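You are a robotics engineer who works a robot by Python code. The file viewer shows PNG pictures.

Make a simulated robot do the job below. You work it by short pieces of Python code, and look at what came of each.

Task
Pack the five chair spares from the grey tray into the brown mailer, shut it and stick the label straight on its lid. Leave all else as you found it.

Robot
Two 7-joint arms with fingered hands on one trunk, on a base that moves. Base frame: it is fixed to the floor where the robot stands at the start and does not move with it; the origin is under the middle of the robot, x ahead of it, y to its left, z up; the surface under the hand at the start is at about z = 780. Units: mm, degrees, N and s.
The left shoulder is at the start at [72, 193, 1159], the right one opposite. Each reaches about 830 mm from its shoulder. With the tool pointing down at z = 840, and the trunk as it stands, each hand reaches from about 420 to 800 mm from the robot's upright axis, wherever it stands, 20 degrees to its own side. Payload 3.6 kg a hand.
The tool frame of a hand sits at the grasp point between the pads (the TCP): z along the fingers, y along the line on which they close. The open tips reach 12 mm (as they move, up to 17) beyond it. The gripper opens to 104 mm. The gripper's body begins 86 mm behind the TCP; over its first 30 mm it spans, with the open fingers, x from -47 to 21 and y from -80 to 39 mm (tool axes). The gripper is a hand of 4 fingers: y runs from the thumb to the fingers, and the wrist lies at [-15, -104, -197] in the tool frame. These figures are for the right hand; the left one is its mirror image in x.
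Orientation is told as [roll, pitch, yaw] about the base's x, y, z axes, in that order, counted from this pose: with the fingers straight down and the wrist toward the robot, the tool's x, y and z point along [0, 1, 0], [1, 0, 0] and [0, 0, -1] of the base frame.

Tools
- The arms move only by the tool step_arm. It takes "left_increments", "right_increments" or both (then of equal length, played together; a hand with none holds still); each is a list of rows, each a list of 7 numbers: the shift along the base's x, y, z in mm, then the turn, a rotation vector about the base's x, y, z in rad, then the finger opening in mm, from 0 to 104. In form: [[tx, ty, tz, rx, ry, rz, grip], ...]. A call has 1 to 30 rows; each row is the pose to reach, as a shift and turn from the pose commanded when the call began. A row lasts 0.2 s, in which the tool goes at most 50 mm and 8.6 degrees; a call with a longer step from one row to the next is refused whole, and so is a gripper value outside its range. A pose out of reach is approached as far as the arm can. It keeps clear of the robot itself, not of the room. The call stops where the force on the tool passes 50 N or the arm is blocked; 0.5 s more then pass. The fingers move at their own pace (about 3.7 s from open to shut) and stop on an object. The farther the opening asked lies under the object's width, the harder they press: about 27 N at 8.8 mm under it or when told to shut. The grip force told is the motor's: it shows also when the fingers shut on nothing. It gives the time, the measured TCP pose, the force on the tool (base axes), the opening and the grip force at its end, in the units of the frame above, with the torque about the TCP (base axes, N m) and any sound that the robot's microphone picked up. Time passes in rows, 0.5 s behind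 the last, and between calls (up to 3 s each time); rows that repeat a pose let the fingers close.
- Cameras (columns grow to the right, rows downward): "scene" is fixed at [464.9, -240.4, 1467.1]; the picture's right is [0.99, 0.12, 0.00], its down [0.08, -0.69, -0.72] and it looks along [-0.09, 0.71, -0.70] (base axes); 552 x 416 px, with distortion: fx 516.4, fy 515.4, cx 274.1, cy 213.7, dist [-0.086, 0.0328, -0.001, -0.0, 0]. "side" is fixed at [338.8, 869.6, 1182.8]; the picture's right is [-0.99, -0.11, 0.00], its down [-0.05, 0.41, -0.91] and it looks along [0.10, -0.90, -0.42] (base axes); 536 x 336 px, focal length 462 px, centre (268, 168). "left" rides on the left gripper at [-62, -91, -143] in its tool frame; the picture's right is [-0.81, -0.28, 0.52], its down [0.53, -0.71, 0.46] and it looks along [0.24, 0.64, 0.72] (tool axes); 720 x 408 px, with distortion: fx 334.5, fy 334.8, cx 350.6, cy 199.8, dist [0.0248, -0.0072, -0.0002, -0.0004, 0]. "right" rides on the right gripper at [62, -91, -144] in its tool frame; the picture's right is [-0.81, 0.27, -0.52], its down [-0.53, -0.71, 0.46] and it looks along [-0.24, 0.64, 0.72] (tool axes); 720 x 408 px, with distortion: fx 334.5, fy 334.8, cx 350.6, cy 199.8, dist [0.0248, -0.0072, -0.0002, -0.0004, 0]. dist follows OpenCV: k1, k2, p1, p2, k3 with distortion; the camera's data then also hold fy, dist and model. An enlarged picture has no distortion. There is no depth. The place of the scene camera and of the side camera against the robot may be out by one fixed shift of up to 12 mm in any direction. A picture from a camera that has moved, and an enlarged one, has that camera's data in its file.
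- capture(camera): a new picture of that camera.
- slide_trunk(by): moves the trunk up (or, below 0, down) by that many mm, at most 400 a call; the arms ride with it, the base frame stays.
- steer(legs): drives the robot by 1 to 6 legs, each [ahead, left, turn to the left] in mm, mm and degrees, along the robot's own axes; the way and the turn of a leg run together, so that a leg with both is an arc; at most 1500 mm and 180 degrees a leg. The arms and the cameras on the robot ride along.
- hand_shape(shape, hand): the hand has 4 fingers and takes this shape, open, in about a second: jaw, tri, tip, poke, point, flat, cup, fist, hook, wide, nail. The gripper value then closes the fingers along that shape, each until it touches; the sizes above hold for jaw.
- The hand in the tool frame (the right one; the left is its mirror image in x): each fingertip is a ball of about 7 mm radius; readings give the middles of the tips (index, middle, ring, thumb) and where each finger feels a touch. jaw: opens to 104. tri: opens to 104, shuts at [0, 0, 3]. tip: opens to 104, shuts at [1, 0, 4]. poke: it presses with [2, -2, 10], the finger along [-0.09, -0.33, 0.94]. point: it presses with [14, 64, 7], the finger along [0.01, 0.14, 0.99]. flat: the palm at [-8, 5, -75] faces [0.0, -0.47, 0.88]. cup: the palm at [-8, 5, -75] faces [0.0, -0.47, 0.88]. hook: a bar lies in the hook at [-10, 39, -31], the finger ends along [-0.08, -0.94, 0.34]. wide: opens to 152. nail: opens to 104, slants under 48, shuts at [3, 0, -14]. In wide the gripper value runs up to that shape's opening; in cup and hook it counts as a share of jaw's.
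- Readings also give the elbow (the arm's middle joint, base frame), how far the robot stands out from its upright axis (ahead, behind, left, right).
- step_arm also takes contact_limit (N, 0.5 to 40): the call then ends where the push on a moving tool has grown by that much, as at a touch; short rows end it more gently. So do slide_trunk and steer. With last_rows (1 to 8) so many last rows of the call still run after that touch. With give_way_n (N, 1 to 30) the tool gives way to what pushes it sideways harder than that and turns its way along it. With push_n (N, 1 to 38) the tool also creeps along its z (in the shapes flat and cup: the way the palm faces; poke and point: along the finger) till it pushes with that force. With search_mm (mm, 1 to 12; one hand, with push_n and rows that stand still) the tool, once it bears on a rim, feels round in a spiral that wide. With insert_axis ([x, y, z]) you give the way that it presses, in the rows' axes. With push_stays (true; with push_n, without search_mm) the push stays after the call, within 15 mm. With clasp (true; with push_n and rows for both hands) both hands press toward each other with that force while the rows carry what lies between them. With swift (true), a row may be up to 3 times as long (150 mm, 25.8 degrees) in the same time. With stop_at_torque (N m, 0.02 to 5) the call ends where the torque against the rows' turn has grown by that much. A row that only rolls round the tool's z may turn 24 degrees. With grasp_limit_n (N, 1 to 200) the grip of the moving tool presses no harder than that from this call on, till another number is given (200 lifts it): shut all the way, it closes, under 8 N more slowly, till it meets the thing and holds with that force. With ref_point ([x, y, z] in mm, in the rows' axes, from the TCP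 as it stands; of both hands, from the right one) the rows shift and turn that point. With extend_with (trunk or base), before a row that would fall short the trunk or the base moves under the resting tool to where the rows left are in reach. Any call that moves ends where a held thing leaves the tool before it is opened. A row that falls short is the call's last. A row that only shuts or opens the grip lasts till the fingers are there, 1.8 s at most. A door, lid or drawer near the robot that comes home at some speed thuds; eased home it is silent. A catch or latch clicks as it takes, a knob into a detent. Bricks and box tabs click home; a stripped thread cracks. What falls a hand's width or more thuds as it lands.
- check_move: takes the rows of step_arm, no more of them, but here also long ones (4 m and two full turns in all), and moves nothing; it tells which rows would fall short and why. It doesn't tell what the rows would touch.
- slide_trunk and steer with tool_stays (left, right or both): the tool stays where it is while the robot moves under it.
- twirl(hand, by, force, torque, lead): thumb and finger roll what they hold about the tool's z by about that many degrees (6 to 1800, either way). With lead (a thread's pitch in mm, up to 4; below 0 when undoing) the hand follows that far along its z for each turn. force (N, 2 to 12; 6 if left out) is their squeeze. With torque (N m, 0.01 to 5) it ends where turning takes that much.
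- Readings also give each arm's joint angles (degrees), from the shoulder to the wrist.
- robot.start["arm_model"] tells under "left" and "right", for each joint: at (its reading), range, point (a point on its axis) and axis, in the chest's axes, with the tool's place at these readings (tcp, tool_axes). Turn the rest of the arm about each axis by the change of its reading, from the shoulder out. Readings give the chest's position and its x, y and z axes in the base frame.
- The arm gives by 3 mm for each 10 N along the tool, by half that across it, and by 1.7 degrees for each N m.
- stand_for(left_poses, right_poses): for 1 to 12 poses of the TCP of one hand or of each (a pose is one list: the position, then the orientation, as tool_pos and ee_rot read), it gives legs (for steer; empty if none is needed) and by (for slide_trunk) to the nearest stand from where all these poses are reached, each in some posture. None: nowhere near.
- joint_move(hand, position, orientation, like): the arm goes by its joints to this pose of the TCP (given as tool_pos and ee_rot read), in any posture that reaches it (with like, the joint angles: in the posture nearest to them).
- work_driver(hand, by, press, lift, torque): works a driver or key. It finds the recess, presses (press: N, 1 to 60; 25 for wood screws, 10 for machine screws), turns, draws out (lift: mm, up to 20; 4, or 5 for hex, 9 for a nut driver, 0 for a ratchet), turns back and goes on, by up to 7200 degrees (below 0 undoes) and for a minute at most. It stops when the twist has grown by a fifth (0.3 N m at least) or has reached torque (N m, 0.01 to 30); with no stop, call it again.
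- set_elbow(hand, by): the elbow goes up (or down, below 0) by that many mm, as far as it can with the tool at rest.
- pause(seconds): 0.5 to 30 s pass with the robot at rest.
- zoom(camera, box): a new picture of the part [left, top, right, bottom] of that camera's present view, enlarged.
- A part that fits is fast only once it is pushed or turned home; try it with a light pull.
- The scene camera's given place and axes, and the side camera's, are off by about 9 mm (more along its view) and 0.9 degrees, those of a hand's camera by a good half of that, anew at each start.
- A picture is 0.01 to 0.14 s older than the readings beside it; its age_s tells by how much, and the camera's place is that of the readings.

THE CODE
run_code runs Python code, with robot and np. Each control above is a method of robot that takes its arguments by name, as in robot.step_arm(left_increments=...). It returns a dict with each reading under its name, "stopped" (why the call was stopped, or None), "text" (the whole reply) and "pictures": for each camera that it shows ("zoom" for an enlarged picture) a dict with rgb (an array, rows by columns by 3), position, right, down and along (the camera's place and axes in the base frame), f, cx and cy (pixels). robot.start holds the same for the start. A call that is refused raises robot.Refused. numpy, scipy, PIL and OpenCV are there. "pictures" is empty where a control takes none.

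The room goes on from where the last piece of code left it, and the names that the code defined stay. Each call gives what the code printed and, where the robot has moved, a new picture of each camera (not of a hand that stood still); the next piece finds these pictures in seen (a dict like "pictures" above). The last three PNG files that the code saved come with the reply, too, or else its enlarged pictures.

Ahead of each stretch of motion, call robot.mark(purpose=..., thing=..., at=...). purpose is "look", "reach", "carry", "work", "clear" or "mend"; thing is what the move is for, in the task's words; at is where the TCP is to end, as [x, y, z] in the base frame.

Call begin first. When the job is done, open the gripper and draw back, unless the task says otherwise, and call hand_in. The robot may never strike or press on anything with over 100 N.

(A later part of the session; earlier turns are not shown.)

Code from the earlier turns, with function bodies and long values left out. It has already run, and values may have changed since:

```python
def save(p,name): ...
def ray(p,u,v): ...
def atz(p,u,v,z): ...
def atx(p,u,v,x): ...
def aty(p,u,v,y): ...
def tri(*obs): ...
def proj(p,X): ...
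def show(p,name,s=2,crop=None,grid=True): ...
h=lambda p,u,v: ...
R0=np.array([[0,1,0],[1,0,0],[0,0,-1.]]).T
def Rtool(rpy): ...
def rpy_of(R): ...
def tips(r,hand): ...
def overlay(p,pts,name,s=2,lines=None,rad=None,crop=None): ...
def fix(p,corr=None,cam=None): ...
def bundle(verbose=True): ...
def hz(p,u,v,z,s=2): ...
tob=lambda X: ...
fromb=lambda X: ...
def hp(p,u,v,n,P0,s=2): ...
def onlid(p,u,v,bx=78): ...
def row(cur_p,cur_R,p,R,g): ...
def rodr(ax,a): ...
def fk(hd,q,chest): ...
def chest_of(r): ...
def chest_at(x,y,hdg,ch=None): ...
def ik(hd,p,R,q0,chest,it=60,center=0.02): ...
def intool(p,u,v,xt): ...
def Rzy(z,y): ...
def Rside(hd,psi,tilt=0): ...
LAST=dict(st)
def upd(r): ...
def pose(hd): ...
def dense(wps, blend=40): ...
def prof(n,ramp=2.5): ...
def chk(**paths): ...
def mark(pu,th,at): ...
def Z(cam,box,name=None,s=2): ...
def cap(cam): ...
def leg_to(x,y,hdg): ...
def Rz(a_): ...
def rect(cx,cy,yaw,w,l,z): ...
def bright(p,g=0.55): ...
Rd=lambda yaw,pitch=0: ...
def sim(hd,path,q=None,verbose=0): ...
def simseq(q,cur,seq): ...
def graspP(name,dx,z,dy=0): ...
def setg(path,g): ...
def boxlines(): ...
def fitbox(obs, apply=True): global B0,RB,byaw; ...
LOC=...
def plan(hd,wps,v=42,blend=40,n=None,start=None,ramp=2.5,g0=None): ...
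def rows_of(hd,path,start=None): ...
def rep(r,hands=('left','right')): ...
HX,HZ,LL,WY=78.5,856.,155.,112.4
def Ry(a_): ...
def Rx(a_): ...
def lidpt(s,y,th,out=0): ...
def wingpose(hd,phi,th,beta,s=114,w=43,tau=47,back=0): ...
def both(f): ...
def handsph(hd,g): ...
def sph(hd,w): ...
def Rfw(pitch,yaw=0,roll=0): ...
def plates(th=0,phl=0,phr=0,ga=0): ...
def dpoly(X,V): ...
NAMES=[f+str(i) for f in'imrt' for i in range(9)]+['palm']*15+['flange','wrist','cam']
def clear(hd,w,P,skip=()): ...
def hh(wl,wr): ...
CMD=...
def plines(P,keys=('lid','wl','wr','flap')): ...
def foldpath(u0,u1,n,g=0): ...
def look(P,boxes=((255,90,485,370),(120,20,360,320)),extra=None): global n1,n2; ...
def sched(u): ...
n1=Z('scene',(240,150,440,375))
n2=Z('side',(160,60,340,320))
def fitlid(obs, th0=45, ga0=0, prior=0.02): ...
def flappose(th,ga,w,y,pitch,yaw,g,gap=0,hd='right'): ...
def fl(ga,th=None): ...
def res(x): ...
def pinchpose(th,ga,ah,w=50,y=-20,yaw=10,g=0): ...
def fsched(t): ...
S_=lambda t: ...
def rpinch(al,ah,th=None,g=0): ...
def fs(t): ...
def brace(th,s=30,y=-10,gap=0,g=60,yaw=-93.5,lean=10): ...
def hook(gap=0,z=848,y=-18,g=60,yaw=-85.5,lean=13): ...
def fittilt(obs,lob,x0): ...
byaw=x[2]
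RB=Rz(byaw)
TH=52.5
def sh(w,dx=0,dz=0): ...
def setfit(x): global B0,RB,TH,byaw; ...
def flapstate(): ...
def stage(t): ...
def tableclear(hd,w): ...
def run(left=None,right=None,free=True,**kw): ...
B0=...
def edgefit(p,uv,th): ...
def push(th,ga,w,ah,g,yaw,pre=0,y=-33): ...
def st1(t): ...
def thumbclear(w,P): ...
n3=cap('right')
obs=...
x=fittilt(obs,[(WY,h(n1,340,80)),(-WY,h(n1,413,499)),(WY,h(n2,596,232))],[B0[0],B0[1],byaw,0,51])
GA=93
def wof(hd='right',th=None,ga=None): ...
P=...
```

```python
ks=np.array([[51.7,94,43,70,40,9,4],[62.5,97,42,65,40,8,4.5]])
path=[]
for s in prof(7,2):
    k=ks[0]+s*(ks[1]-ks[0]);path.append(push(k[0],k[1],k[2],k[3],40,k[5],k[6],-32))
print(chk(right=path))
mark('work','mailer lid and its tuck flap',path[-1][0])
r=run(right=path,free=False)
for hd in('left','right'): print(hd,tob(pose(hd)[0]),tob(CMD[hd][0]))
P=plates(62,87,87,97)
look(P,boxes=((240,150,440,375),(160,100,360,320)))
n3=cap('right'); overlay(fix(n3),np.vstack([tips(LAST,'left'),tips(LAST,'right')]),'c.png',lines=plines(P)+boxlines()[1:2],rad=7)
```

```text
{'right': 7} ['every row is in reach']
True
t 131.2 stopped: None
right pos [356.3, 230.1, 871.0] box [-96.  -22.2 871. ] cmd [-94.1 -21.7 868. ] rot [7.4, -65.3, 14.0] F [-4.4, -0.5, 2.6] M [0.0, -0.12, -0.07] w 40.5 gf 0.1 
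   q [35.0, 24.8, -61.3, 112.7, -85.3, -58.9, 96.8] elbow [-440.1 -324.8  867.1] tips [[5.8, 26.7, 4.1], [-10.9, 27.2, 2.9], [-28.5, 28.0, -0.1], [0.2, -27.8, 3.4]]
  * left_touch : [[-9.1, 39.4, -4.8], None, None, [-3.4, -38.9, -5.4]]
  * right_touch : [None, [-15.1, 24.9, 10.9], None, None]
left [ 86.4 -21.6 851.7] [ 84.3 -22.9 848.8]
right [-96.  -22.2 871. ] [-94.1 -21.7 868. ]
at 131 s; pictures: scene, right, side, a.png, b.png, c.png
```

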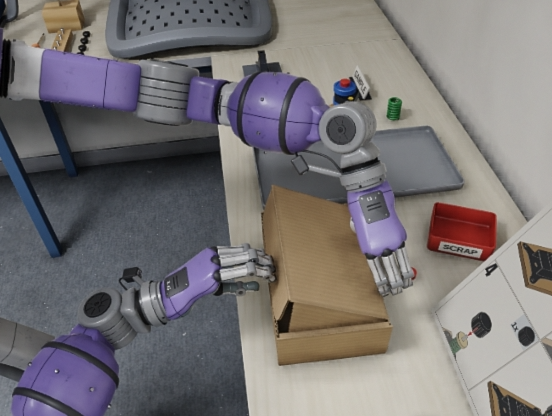

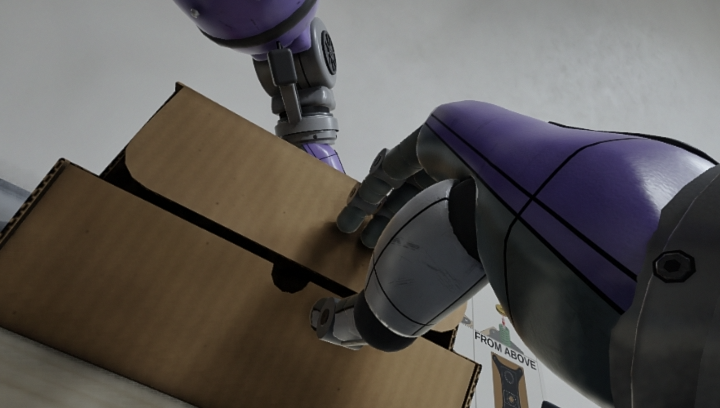

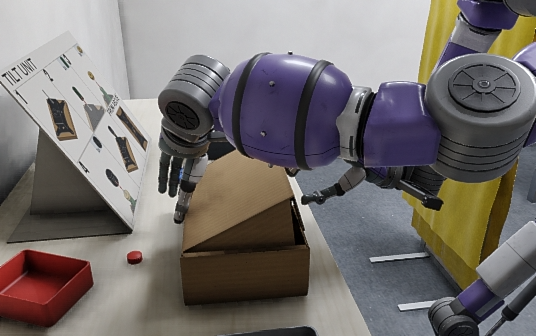

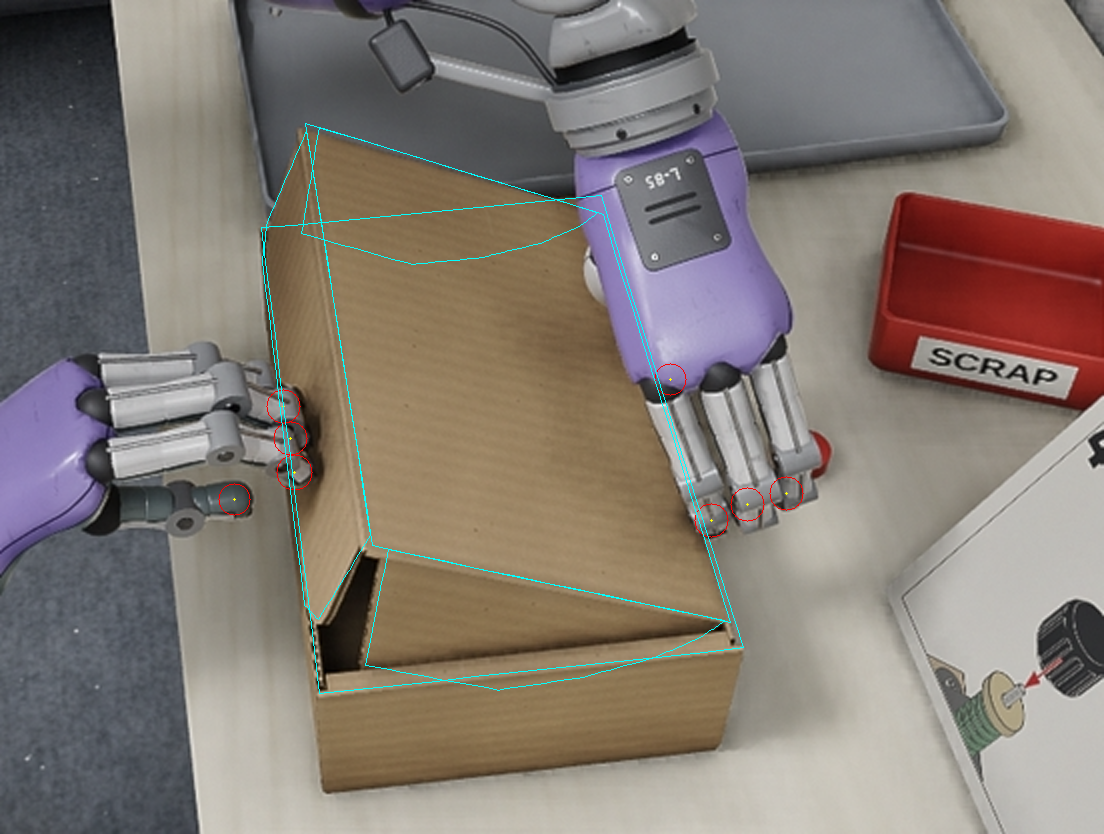

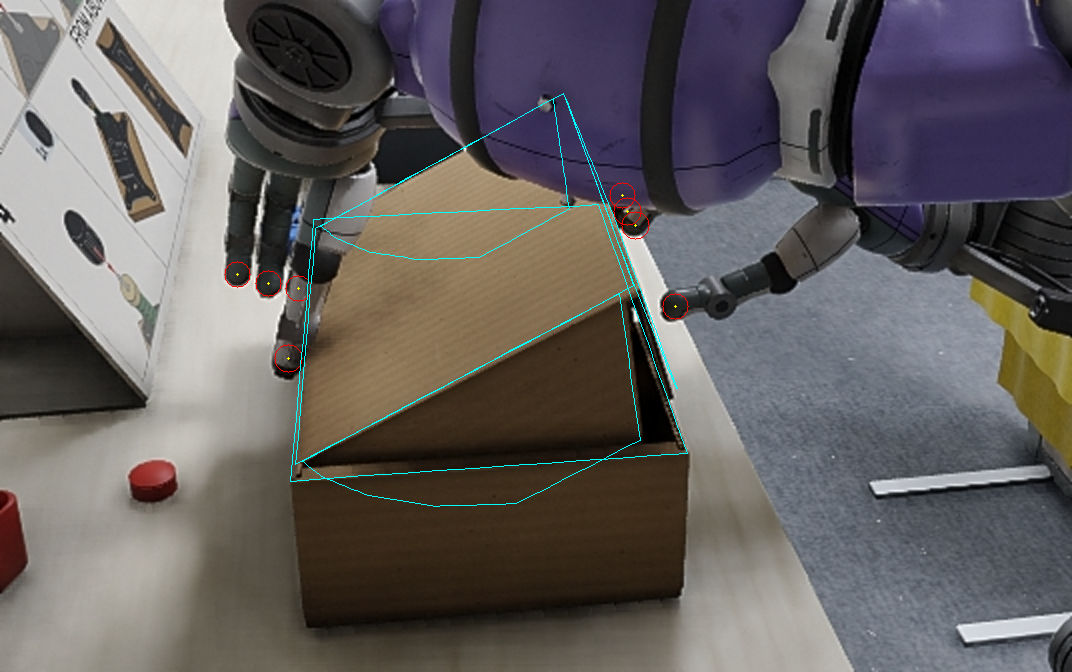

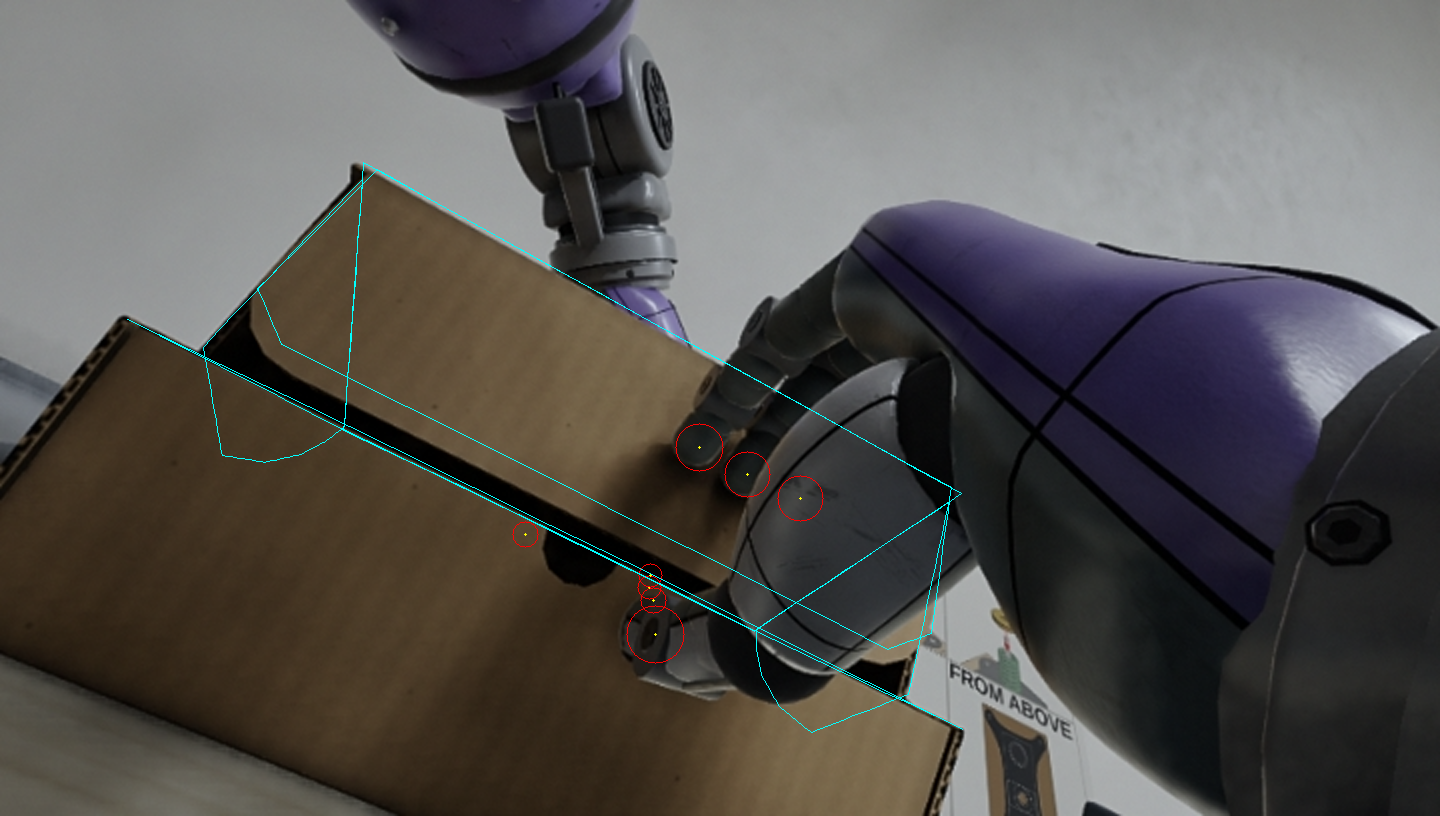

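```python
ks=[(62.5,98.5,42,65),(62.6,101.5,42,64.5),(62.9,104.5,42,64),(63.9,106,42,63.5),(65.5,106.2,42,63),(67.3,105.6,42,62.5),(68.6,105,42,62)]
path=[push(k[0],k[1],k[2],k[3],40,7.7,4.7,-32) for k in ks]
print(chk(right=path),[tob(p[0]) for p in path])
mark('work','mailer lid and its tuck flap',path[-1][0])
r=run(right=path,free=False)
for hd in('left','right'): print(hd,tob(pose(hd)[0]),tob(CMD[hd][0]))
print(LAST['left_force'] if 'left_force' in LAST else [k for k in LAST])
P=plates(68.6,87,87,105.5)
look(P,boxes=((240,150,440,375),(160,100,360,320)))
n3=cap('right'); overlay(fix(n3),np.vstack([tips(LAST,'left'),tips(LAST,'right')]),'c.png',lines=plines(P)+boxlines()[1:2],rad=7)
```

```text
{'right': 7} ['every row is in reach']
True [array([-92.9, -21.6, 867.5]), array([-91.1, -21.6, 866.5]), array([-89.4, -21.6, 865. ]), array([-89. , -21.6, 862.2]), array([-89.8, -21.6, 858.1]), array([-91.1, -21.6, 853.6]), array([-92.1, -21.6, 850.4])]
t 133.0 stopped: None
right pos [358.8, 231.6, 852.7] box [-93.2 -21.3 852.7] cmd [-92.1 -21.6 850.4] rot [7.4, -62.1, 14.1] F [-2.6, 0.0, 1.6] M [-0.01, -0.1, -0.04] w 39.5 gf 0.0 
   q [34.6, 24.2, -60.8, 111.1, -82.9, -58.2, 96.6] elbow [-444.4 -323.3  868. ] tips [[5.8, 26.7, 4.1], [-10.1, 26.9, 3.6], [-28.5, 28.0, -0.1], [0.2, -27.8, 3.4]]
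  * left_touch : [[-8.7, 40.5, -5.1], None, None, [-4.1, -40.0, -4.1]]
  * right_touch : [None, [-14.8, 24.7, 12.2], None, None]
left [ 86.3 -21.8 851.6] [ 84.3 -22.9 848.8]
right [-93.2 -21.3 852.7] [-92.1 -21.6 850.4]
['stopped', 'text', 't', 'left_tool_pos', 'left_ee_rot', 'left_ft_force', 'left_moment', 'left_gripper_width', 'left_grasp_force', 'left_shape', 'left_fingertips', 'left_joint angles', 'left_elbow', 'right_tool_pos', 'right_ee_rot', 'right_ft_force', 'right_moment', 'right_gripper_width', 'right_grasp_force', 'right_shape', 'right_fingertips', 'right_joint angles', 'right_elbow', 'trunk travel left (down, up)', 'robot x, y, heading', 'stands out', 'chest position', 'chest axes', 'pictures', 'arm_model', "right joints allow a turn about the tool's z of", "left joints allow a turn about the tool's z of", 'left_mean force', 'left_touch', 'right_mean force', 'stopped in row 4 (left hand)', 'right_touch', 'stopped in row 9 (right hand)', 'stopped in row 6 (left hand)']
at 133 s; pictures: scene, right, side, a.png, b.png, c.png
```

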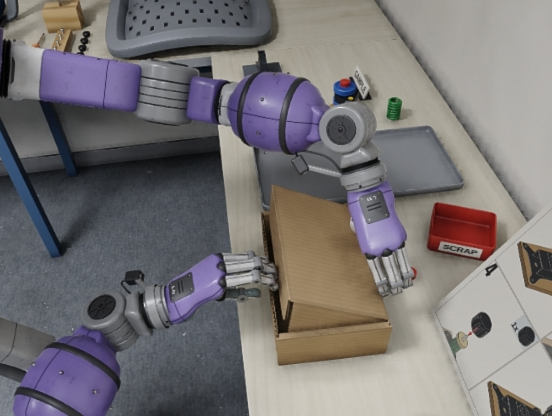

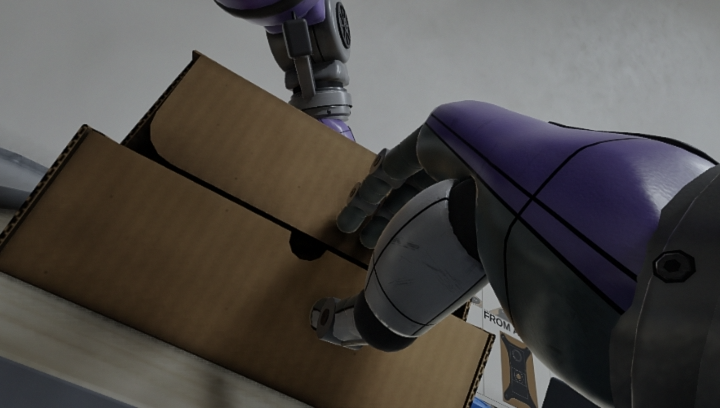

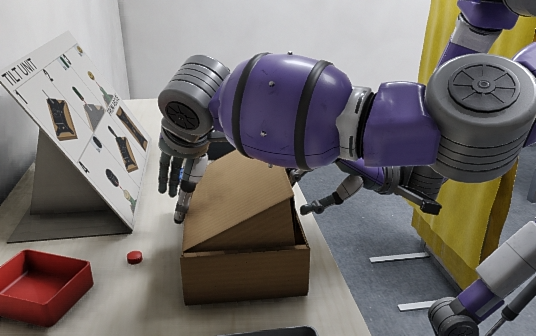

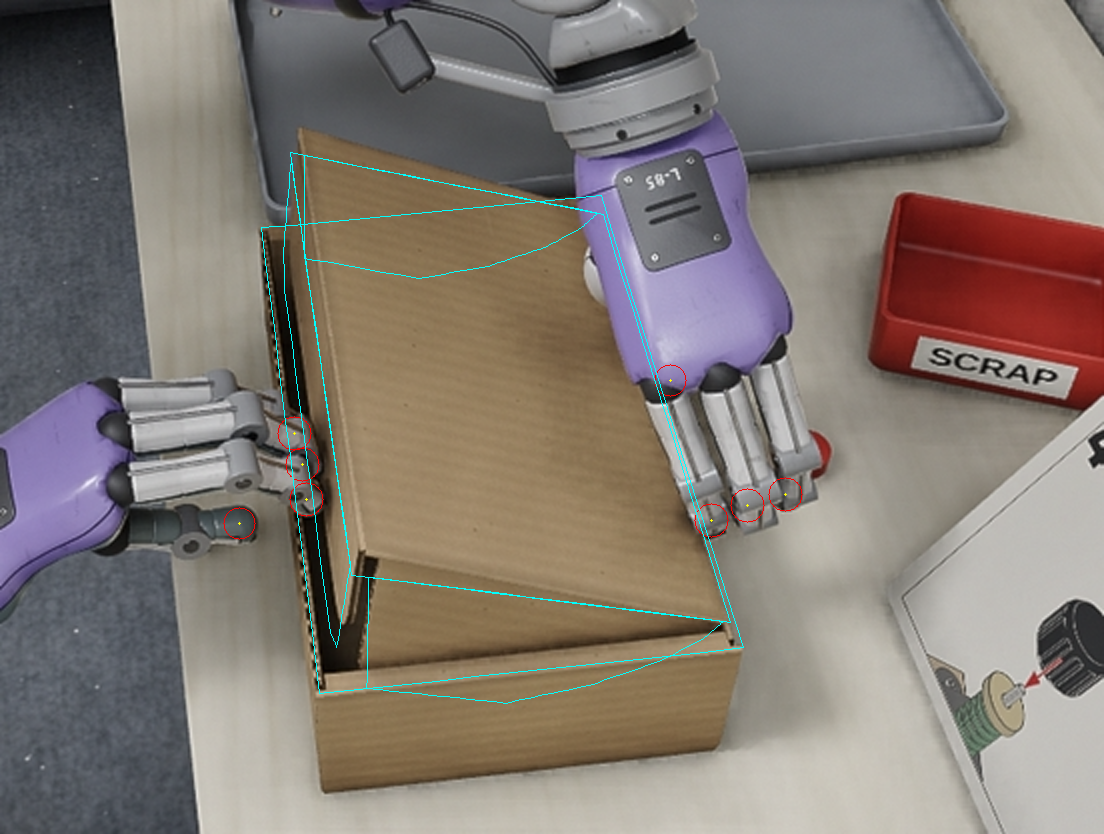

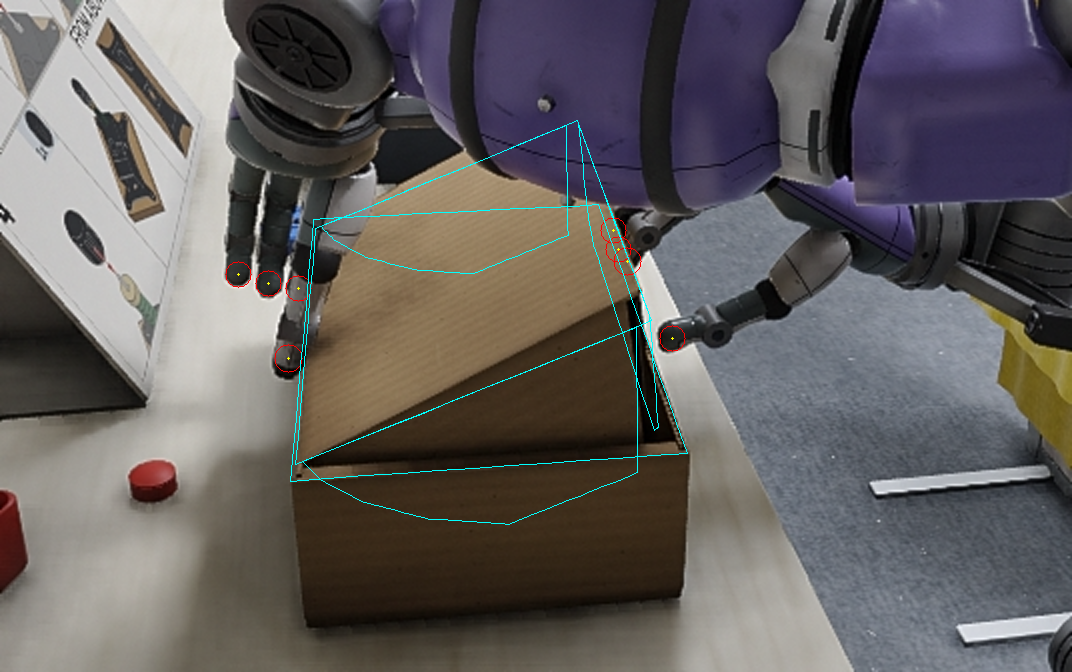

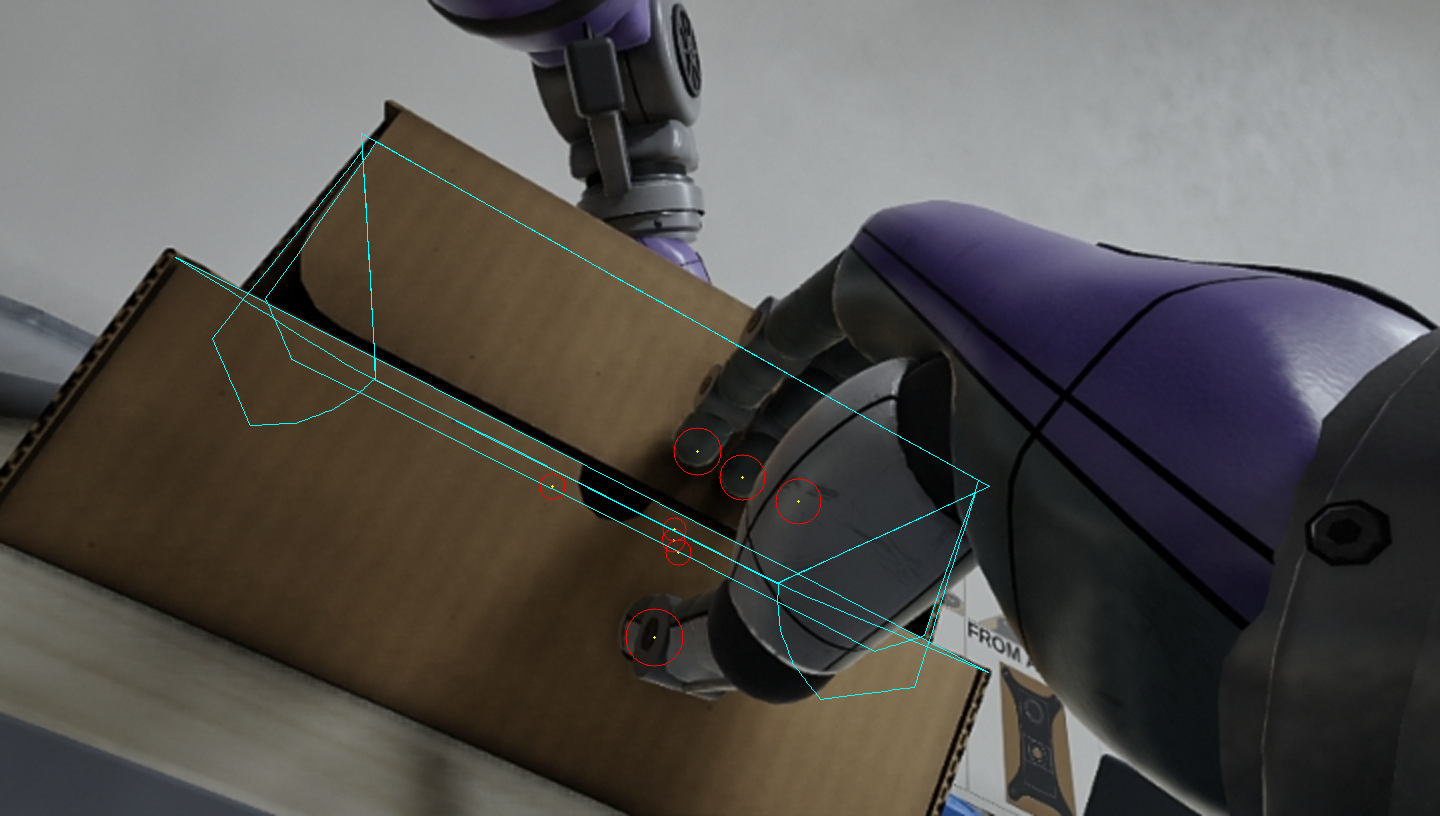

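```python
print(LAST['left_ft_force'],LAST['left_moment'],LAST['left_joint angles'])
TH,_=fitlid([(0,WY,h(n1,302,130)),(0,-WY,h(n1,364,551)),(0,WY,h(n2,637,291)),(0,WY,h(n3,390,103))],63,107)
print(edgefit(n3,[(400,359),(500,409),(600,459)],TH));GA=108
print(wof())
Rc=RB.T@CMD['left'][1];pc=tob(CMD['left'][0]);S=handsph('left',60);I0=pc+Rc@S[0,:3];print('index cmd',I0,'thumb cmd',pc+Rc@S[27,:3],NAMES)
def piv(yaw,pitch,lean,g=60,I=None):
    R=Ry(-lean)@Rz(yaw)@Ry(pitch)@R0;S=handsph('left',g);I=I0 if I is None else np.array(I)
    return fromb(I-R@S[0,:3]),RB@R,g
def thgap(w,th):
    X,rr=sph('left',w);V=plates(th)['lid'];n=Ry(-th)[:,0];d=((X[27:36]-V[0])@n-rr[27:36]-1.5);i=d.argmin()
    return round(float(d[i]),1),NAMES[27+i],round(float((X[27+i]-V[0])@Ry(-th)[:,2]),1),round(float(X[27+i][1]))
for a in [(-86,0,13),(-86,14,13),(-70,24,13),(-55,32,13),(-45,38,13),(-45,30,13),(-30,42,13),(-30,30,13),(-30,18,13),(-55,32,20),(-45,40,20),(-45,45,25)]:
    w=piv(*a);X,rr=sph('left',w)
    print(a,tob(w[0]),thgap(w,TH),thgap(w,72),'idx-wall',(dpoly(X[:27],plates()['back'])-rr[:27]-1.5).min().round(1),'wrist',tob(w[0]+w[1]@[15,-104,-197]))
print(robot.start['arm_model']['left'])
```

```text
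[5.9, 1.7, 3.4] [0.0, 0.04, 0.13] [95.1, 11.4, -60.7, 51.1, -96.3, 62.1, 114.7]
theta,gamma [ 63.3 107. ] res [ 0.  -0.6  1.3 -0.   0.   0.4  0.1  1.7  0. ]
(np.float64(0.809938093994172), np.float64(109.5))
[array([ 10. , -14.8,  53.1]), array([  8.3, -30.6,  53.4]), array([  8.9, -49.4,  51.9]), array([ 27.8, -20.8, 104.6])]
index cmd [ 81.7 -59.6 844.4] thumb cmd [ 82.3  15.3 845.6] ['i0', 'i1', 'i2', 'i3', 'i4', 'i5', 'i6', 'i7', 'i8', 'm0', 'm1', 'm2', 'm3', 'm4', 'm5', 'm6', 'm7', 'm8', 'r0', 'r1', 'r2', 'r3', 'r4', 'r5', 'r6', 'r7', 'r8', 't0', 't1', 't2', 't3', 't4', 't5', 't6', 't7', 't8', 'palm', 'palm', 'palm', 'palm', 'palm', 'palm', 'palm', 'palm', 'palm', 'palm', 'palm', 'palm', 'palm', 'palm', 'palm', 'flange', 'wrist', 'cam']
(-86, 0, 13) [ 84.2 -22.9 848.9] (-17.5, 't0', -7.9, 15) (-18.6, 't0', -6.7, 15) idx-wall -8.5 wrist [  47.4   81.9 1042.5]
(-86, 14, 13) [ 82.4 -24.9 857.3] (-3.5, 't0', 3.5, 13) (-3.1, 't0', 2.4, 13) idx-wall -8.2 wrist [  44.7   29.3 1070.6]
(-70, 24, 13) [ 72.6 -27.8 861. ] (-5.9, 't0', 25.5, 6) (-2.1, 't0', 24.6, 6) idx-wall -6.6 wrist [  31.3   -8.7 1079.6]
(-55, 32, 13) [ 65.4 -32.5 863.7] (-7.5, 't0', 41.7, -5) (-1.2, 't0', 40.9, -5) idx-wall -5.8 wrist [  36.4  -37.2 1085. ]
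(-45, 38, 13) [ 62.  -36.7 865.9] (-6.4, 't0', 50.2, -14) (1.2, 't0', 49.1, -14) idx-wall -5.8 wrist [  50.1  -53.9 1088.2]
(-45, 30, 13) [ 60.6 -34.4 861.5] (-15.7, 't0', 48.0, -10) (-8.3, 't0', 48.3, -10) idx-wall -5.8 wrist [  26.7  -29.8 1082.2]
(-30, 42, 13) [ 57.9 -42.2 866.7] (-8.2, 't0', 58.5, -27) (0.7, 't0', 57.6, -27) idx-wall -5.8 wrist [  62.6  -56.4 1089.5]
(-30, 30, 13) [ 54.9 -39.6 860.2] (-23.0, 't0', 56.8, -22) (-14.2, 't0', 58.1, -22) idx-wall -5.8 wrist [  19.2  -30.8 1080.4]
(-30, 18, 13) [ 53.1 -37.7 853. ] (-37.5, 't0', 52.1, -19) (-29.2, 't0', 55.7, -19) idx-wall -5.8 wrist [ -21.    -5.7 1061.2]
(-55, 32, 20) [ 63.1 -32.5 861.5] (-13.7, 't0', 42.7, -5) (-7.2, 't0', 42.8, -5) idx-wall -5.8 wrist [   7.4  -37.2 1077.7]
(-45, 40, 20) [ 59.8 -37.4 864.4] (-11.4, 't0', 52.0, -15) (-3.4, 't0', 51.6, -15) idx-wall -5.8 wrist [  26.5  -60.  1084. ]
(-45, 45, 25) [ 58.8 -39.1 865. ] (-11.2, 't0', 54.2, -19) (-3.0, 't0', 53.7, -19) idx-wall -5.8 wrist [  20.6  -75.  1082. ]
{'at': [-19.83, 44.85, 78.52, 143.43, 81.39, -87.43, 8.77], 'range': [[-66.0, 170.0], [-23.0, 147.0], [-147.0, 147.0], [2.0, 144.0], [-164.0, 164.0], [-115.0, 115.0], [-172.0, 172.0]], 'point': [[20.0, 124.6, 0.0], [20.0, 192.6, 0.0], [-2.5, 258.6, -62.4], [-42.7, 432.9, -191.1], [3.9, 447.4, -107.7], [90.9, 417.5, 65.2], [141.1, 417.5, 42.7]], 'axis': [[0.0, -1.0, 0.0], [0.9407, 0.0, -0.3392], [0.2405, -0.7052, 0.667], [0.8743, -0.1411, -0.4645], [-0.4444, 0.1525, -0.8828], [-0.0623, -0.9883, -0.1393], [-0.9127, 0.0, 0.4086]], 'slides': [False, False, False, False, False, False, False], 'tcp': [277.7, 402.5, -57.1], 'tool_axes': [[0.0, 1.0, 0.0001], [0.8756, -0.0001, 0.483], [0.483, 0.0001, -0.8756]]}
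at 133 s; pictures: none, as the robot has not moved
```

```python
keys=[(-85.5,3),(-85.5,9.5),(-84,16.5),(-79.5,23),(-73.5,28.5),(-67,33),(-60.5,36.5),(-55,38),(-51.5,37.5),(-49.5,36),(-48.5,34.3),(-48,33)]
lp=[]
for i,(yw,pt) in enumerate(keys):
    w=piv(yw,pt,13,60,I0+[-0.7*min(1,i/5),0,0]);lp.append(w);X,rr=sph('left',w)
    print((yw,pt),tob(w[0]),'thumb-lid',(dpoly(X[27:36],plates(TH)['lid'])-rr[27:36]-1.5).min().round(1),thgap(w,TH),thgap(w,72),'idx-wall',(dpoly(X[:27],plates()['back'])-rr[:27]-1.5).min().round(1),'body-lid',(dpoly(X[36:],plates(TH)['lid'])-rr[36:]-1.5).min().round(1),hh(w,(*CMD['right'],40)))
print(chk(left=lp));print(sim('left',lp,True))
```

```text
(-85.5, 3) [ 83.5 -23.1 850.6] thumb-lid -9.6 (-14.9, 't0', -4.9, 15) (-15.6, 't0', -4.1, 15) idx-wall -8.5 body-lid 41.9 (115, 'cam', 'i4')
(-85.5, 9.5) [ 82.5 -24.  854.6] thumb-lid -8.4 (-8.4, 't0', 0.5, 14) (-8.4, 't0', 0.3, 14) idx-wall -8.5 body-lid 42.1 (110, 'cam', 'm6')
(-84, 16.5) [ 80.7 -25.4 858.5] thumb-lid -2.8 (-2.8, 't0', 7.6, 12) (-1.7, 't0', 6.4, 12) idx-wall -8.3 body-lid 41.6 (105, 'cam', 'm6')
(-79.5, 23) [ 77.4 -27.1 861.6] thumb-lid 0.0 (0.0, 't0', 16.7, 9) (2.4, 't0', 15.0, 9) idx-wall -7.9 body-lid 41.5 (100, 'cam', 'm6')
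(-73.5, 28.5) [ 73.8 -29.  863.9] thumb-lid 0.9 (0.9, 't0', 25.7, 4) (4.7, 't0', 23.7, 4) idx-wall -7.2 body-lid 42.3 (101, 'cam', 'm6')
(-67, 33) [ 70.4 -31.1 865.5] thumb-lid 0.9 (0.9, 't0', 33.6, 0) (5.9, 't0', 31.5, 0) idx-wall -6.5 body-lid 43.9 (106, 'cam', 'm6')
(-60.5, 36.5) [ 67.6 -33.2 866.6] thumb-lid 0.3 (0.3, 't0', 40.0, -5) (6.3, 't0', 38.0, -5) idx-wall -6.5 body-lid 46.1 (109, 't0', 'i0')
(-55, 38) [ 65.4 -34.6 866.8] thumb-lid -1.3 (-1.3, 't0', 44.4, -9) (5.3, 't0', 42.5, -9) idx-wall -6.5 body-lid 48.3 (105, 't0', 'm0')
(-51.5, 37.5) [ 63.9 -35.1 866.2] thumb-lid -3.8 (-3.8, 't0', 46.6, -10) (3.2, 't0', 45.1, -10) idx-wall -6.5 body-lid 49.9 (101, 't0', 'm0')
(-49.5, 36) [ 62.8 -35.  865.2] thumb-lid -6.6 (-6.6, 't0', 47.5, -10) (0.6, 't0', 46.5, -10) idx-wall -6.5 body-lid 50.9 (99, 't0', 'm0')
(-48.5, 34.3) [ 62.1 -34.7 864.2] thumb-lid -9.1 (-9.1, 't0', 47.7, -10) (-1.8, 't0', 47.0, -10) idx-wall -6.5 body-lid 51.4 (97, 't0', 'm0')
(-48, 33) [ 61.7 -34.5 863.5] thumb-lid -9.2 (-10.8, 't0', 47.6, -10) (-3.6, 't0', 47.2, -10) idx-wall -6.5 body-lid 51.6 (97, 't0', 'm0')
{'left': 12} ['every row is in reach']
True
Traceback (most recent call last):
  File "code77", line 6, in <module>
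    print(chk(left=lp));print(sim('left',lp,True))
                              ~~~^^^^^^^^^^^^^^^^
  File "code21", line 8, in sim
    q,ep,eo,P=ik(hd,np.array(w[0]),w[1],q,ch,it=14);worst=max(worst,ep);out.append(P)
              ~~^^^^^^^^^^^^^^^^^^^^^^^^^^^^^^^^^^^
  File "code12", line 22, in ik
    t,Rt,P,A=fk(hd,q,chest)
             ~~^^^^^^^^^^^^
  File "code12", line 11, in fk
    Ri=rodr(m['axis'][i],np.radians(q[i]-m['at'][i]))
                                    ~^^^
IndexError: too many indices for array: array is 0-dimensional, but 1 were indexed
at 133 s; pictures: scene, side
```

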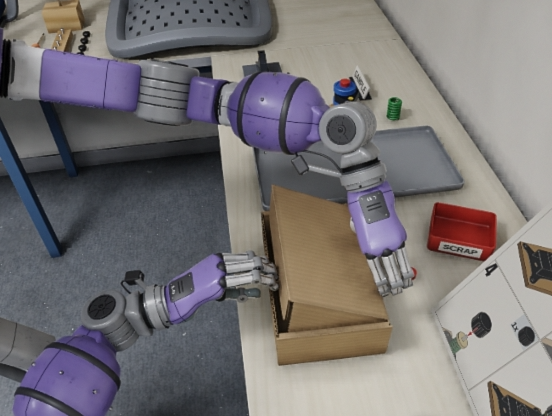

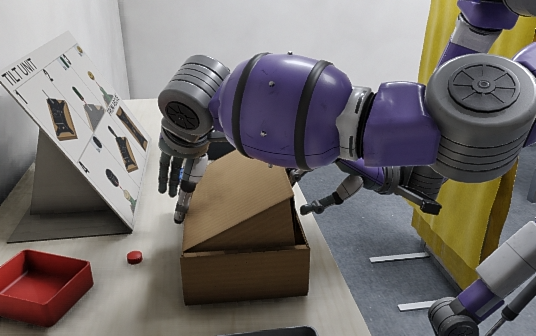

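```python
keys=[(-87,3),(-88,9.5),(-86,17),(-81,23.3),(-75,28.8),(-68.3,33.6),(-61.5,37.3),(-55.5,38.6),(-51.5,37.6),(-49.5,35.8),(-48.3,33.8),(-47.5,32.3)]
lp=[piv(yw,pt,13,60,I0+[-0.7*min(1,i/5),0,0]) for i,(yw,pt) in enumerate(keys)]
print(chk(left=lp))
mark('work','mailer lid',lp[-1][0])
r=run(left=lp,free=False)
print(LAST['right_ft_force'])
for hd in('left','right'): print(hd,tob(pose(hd)[0]),tob(CMD[hd][0]),[tob(t) for t in tips(LAST,hd)])
P=plates(71,87,87,107)
look(P,boxes=((240,150,440,375),(160,100,360,320)))
n3=cap('right'); overlay(fix(n3),np.vstack([tips(LAST,'left'),tips(LAST,'right')]),'c.png',lines=plines(P)+boxlines()[1:2],rad=7)
```

```text
{'left': 12} ['every row is in reach']
True
t 135.9 stopped: None
left pos [513.8, 254.4, 869.3] box [ 62.8 -35.1 869.3] cmd [ 61.4 -34.4 863.1] rot [10.6, 23.6, -29.3] F [6.0, 0.6, 8.1] M [0.16, 0.36, -0.12] w 59.4 gf 0.0 
   q [100.9, -4.1, -61.2, 43.8, -132.0, 81.9, 171.7] elbow [-201.8  129.  1073.6] tips [[-6.7, 36.9, 2.8], [10.8, 37.2, 3.7], [27.4, 37.7, 0.5], [3.7, -39.1, 2.4]]
  * left_touch : [[-10.2, 33.2, 4.1], None, None, [0.6, -44.1, 11.5]]
  * right_touch : [None, [-15.1, 29.2, 10.3], None, None]
[-1.8, -0.6, -0.4]
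left [ 62.8 -35.1 869.3] [ 61.4 -34.4 863.1] [array([ 82.4, -61.4, 850.9]), array([ 95. , -49.5, 852.9]), array([107.9, -39.9, 858.4]), array([ 38.8,  -7.3, 883.4])]
right [-93.2 -22.2 850.7] [-92.1 -21.6 850.4] [array([-77.7, -15.8, 872.7]), array([-76.2, -31.7, 872.2]), array([-77.5, -48.4, 874.2]), array([-103.3,  -21.6,  824.6])]
at 136 s; pictures: scene, left, side, a.png, b.png, c.png
```

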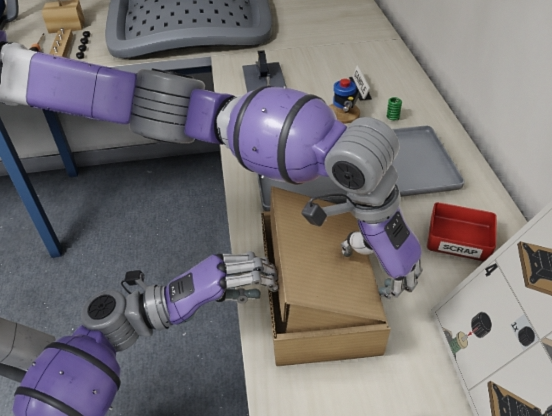

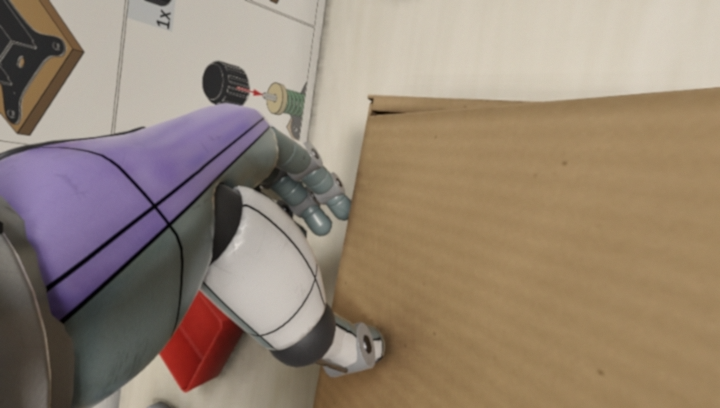

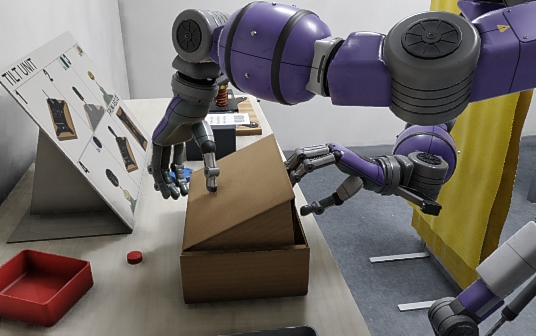

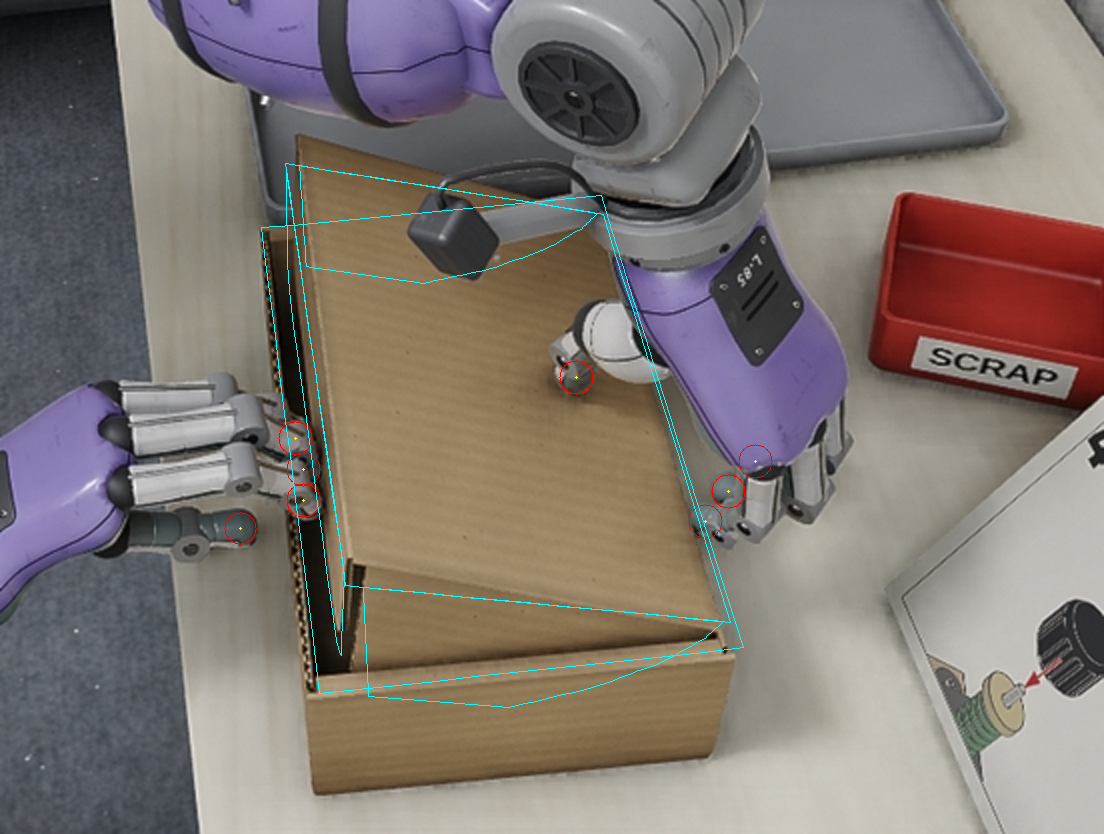

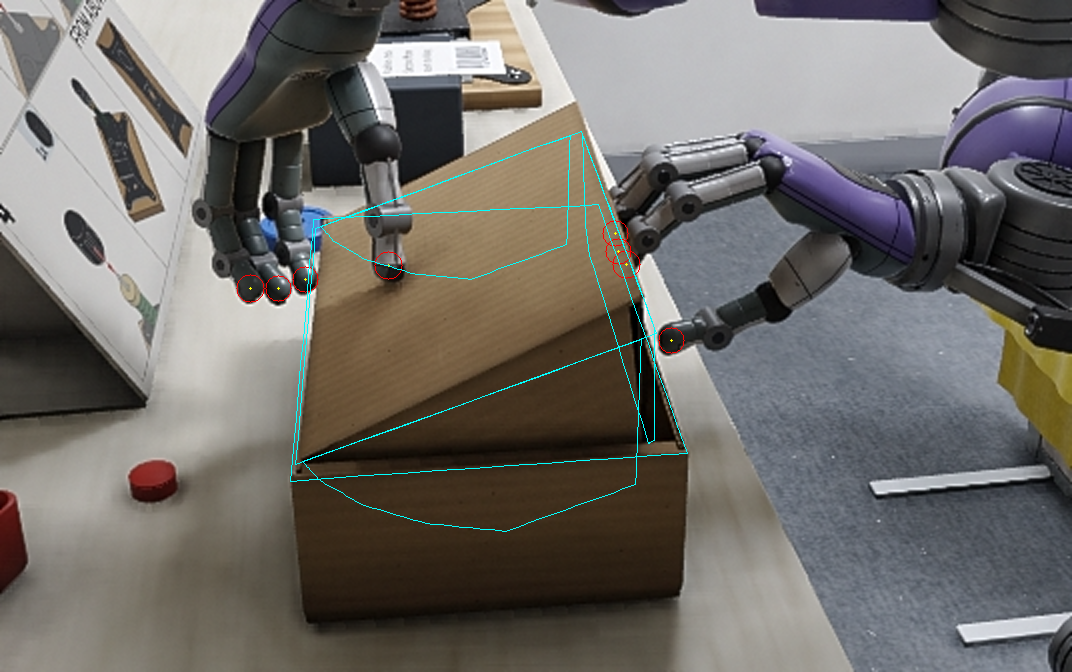

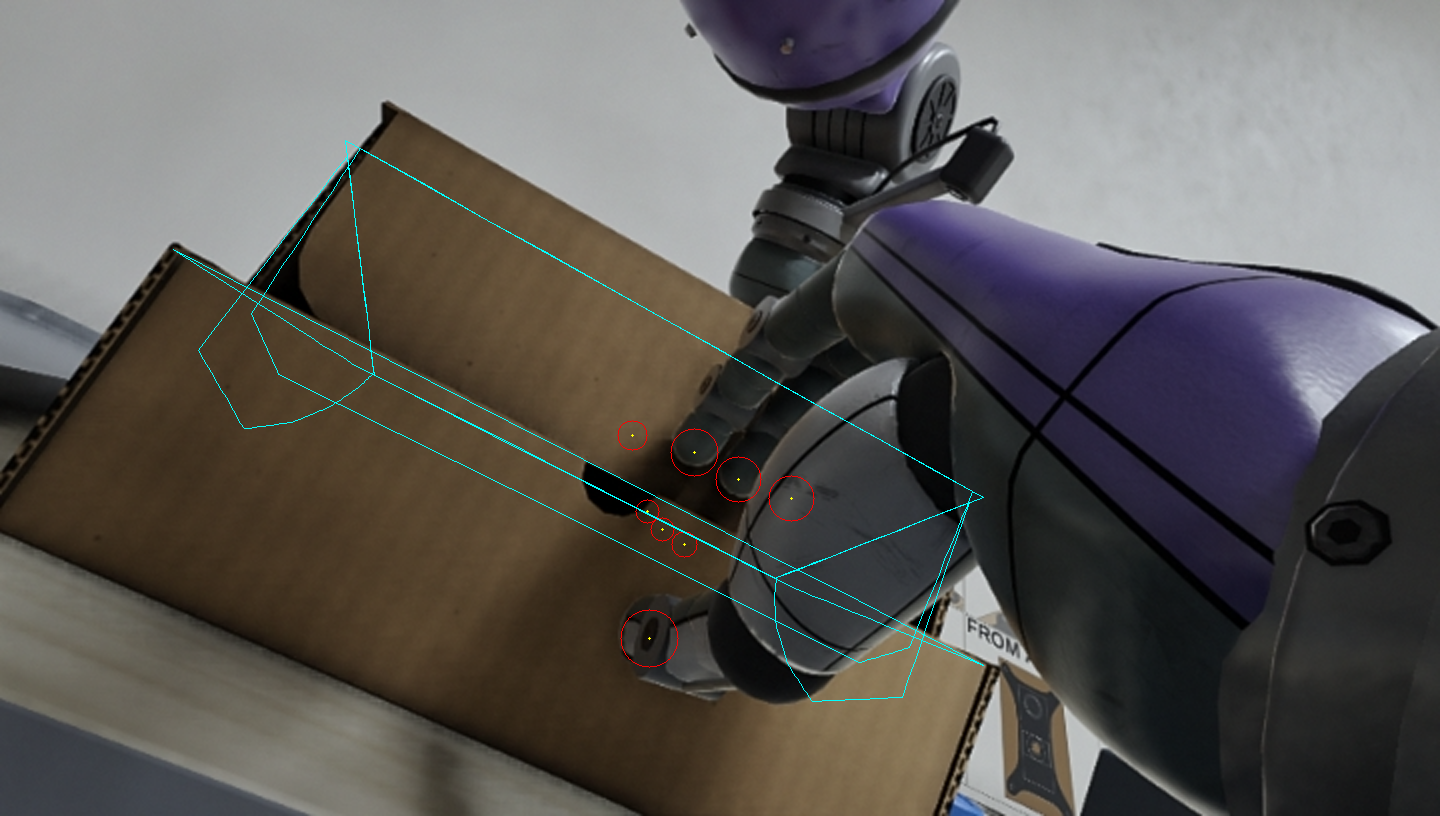

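```python
p0,Rl=CMD['left']
lp=[(p0+RB@np.array([0.5,0,-5.5])*s,Rl,60) for s in (0.3,0.7,1.0)]
print(chk(left=lp))
mark('work','mailer lid',lp[-1][0])
r=run(left=lp,free=False)
print(LAST['right_ft_force'])
for hd in('left','right'): print(hd,tob(pose(hd)[0]),tob(CMD[hd][0]),[tob(t) for t in tips(LAST,hd)])
P=plates(71,87,87,107)
look(P,boxes=((240,150,440,375),(160,100,360,320)))
n3=cap('right'); overlay(fix(n3),np.vstack([tips(LAST,'left'),tips(LAST,'right')]),'c.png',lines=plines(P)+boxlines()[1:2],rad=7)
```

```text
{'left': 3} ['every row is in reach']
True
t 137.1 stopped: None
left pos [514.0, 255.3, 864.9] box [ 63.2 -34.3 864.9] cmd [ 61.9 -34.4 857.6] rot [10.7, 23.8, -29.7] F [7.2, 2.3, 14.7] M [0.3, 0.59, -0.2] w 61.7 gf 0.1 
   q [100.8, -4.5, -61.3, 42.8, -132.0, 81.5, 171.0] elbow [-201.1  127.5 1077.5] tips [[-6.6, 36.0, 3.9], [10.8, 37.2, 3.7], [27.4, 37.7, 0.5], [0.8, -38.7, 2.9]]
  * left_touch : [[-10.5, 32.4, 4.6], None, None, [-2.4, -44.6, 10.7]]
  * right_touch : [None, [-16.0, 31.2, 7.8], None, None]
[-4.5, -1.0, -2.9]
left [ 63.2 -34.3 864.9] [ 61.9 -34.4 857.6] [array([ 81.8, -59.6, 845.7]), array([ 95.3, -48.9, 848.4]), array([108.2, -39.4, 853.9]), array([ 37.5,  -8.4, 878. ])]
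right [-93.1 -21.7 851.3] [-92.1 -21.6 850.4] [array([-77.7, -15.3, 873.3]), array([-77.1, -32.1, 872.3]), array([-76.8, -49.3, 873.8]), array([-103.2,  -21.2,  825.2])]
at 137 s; pictures: scene, left, side, a.png, b.png, c.png
```

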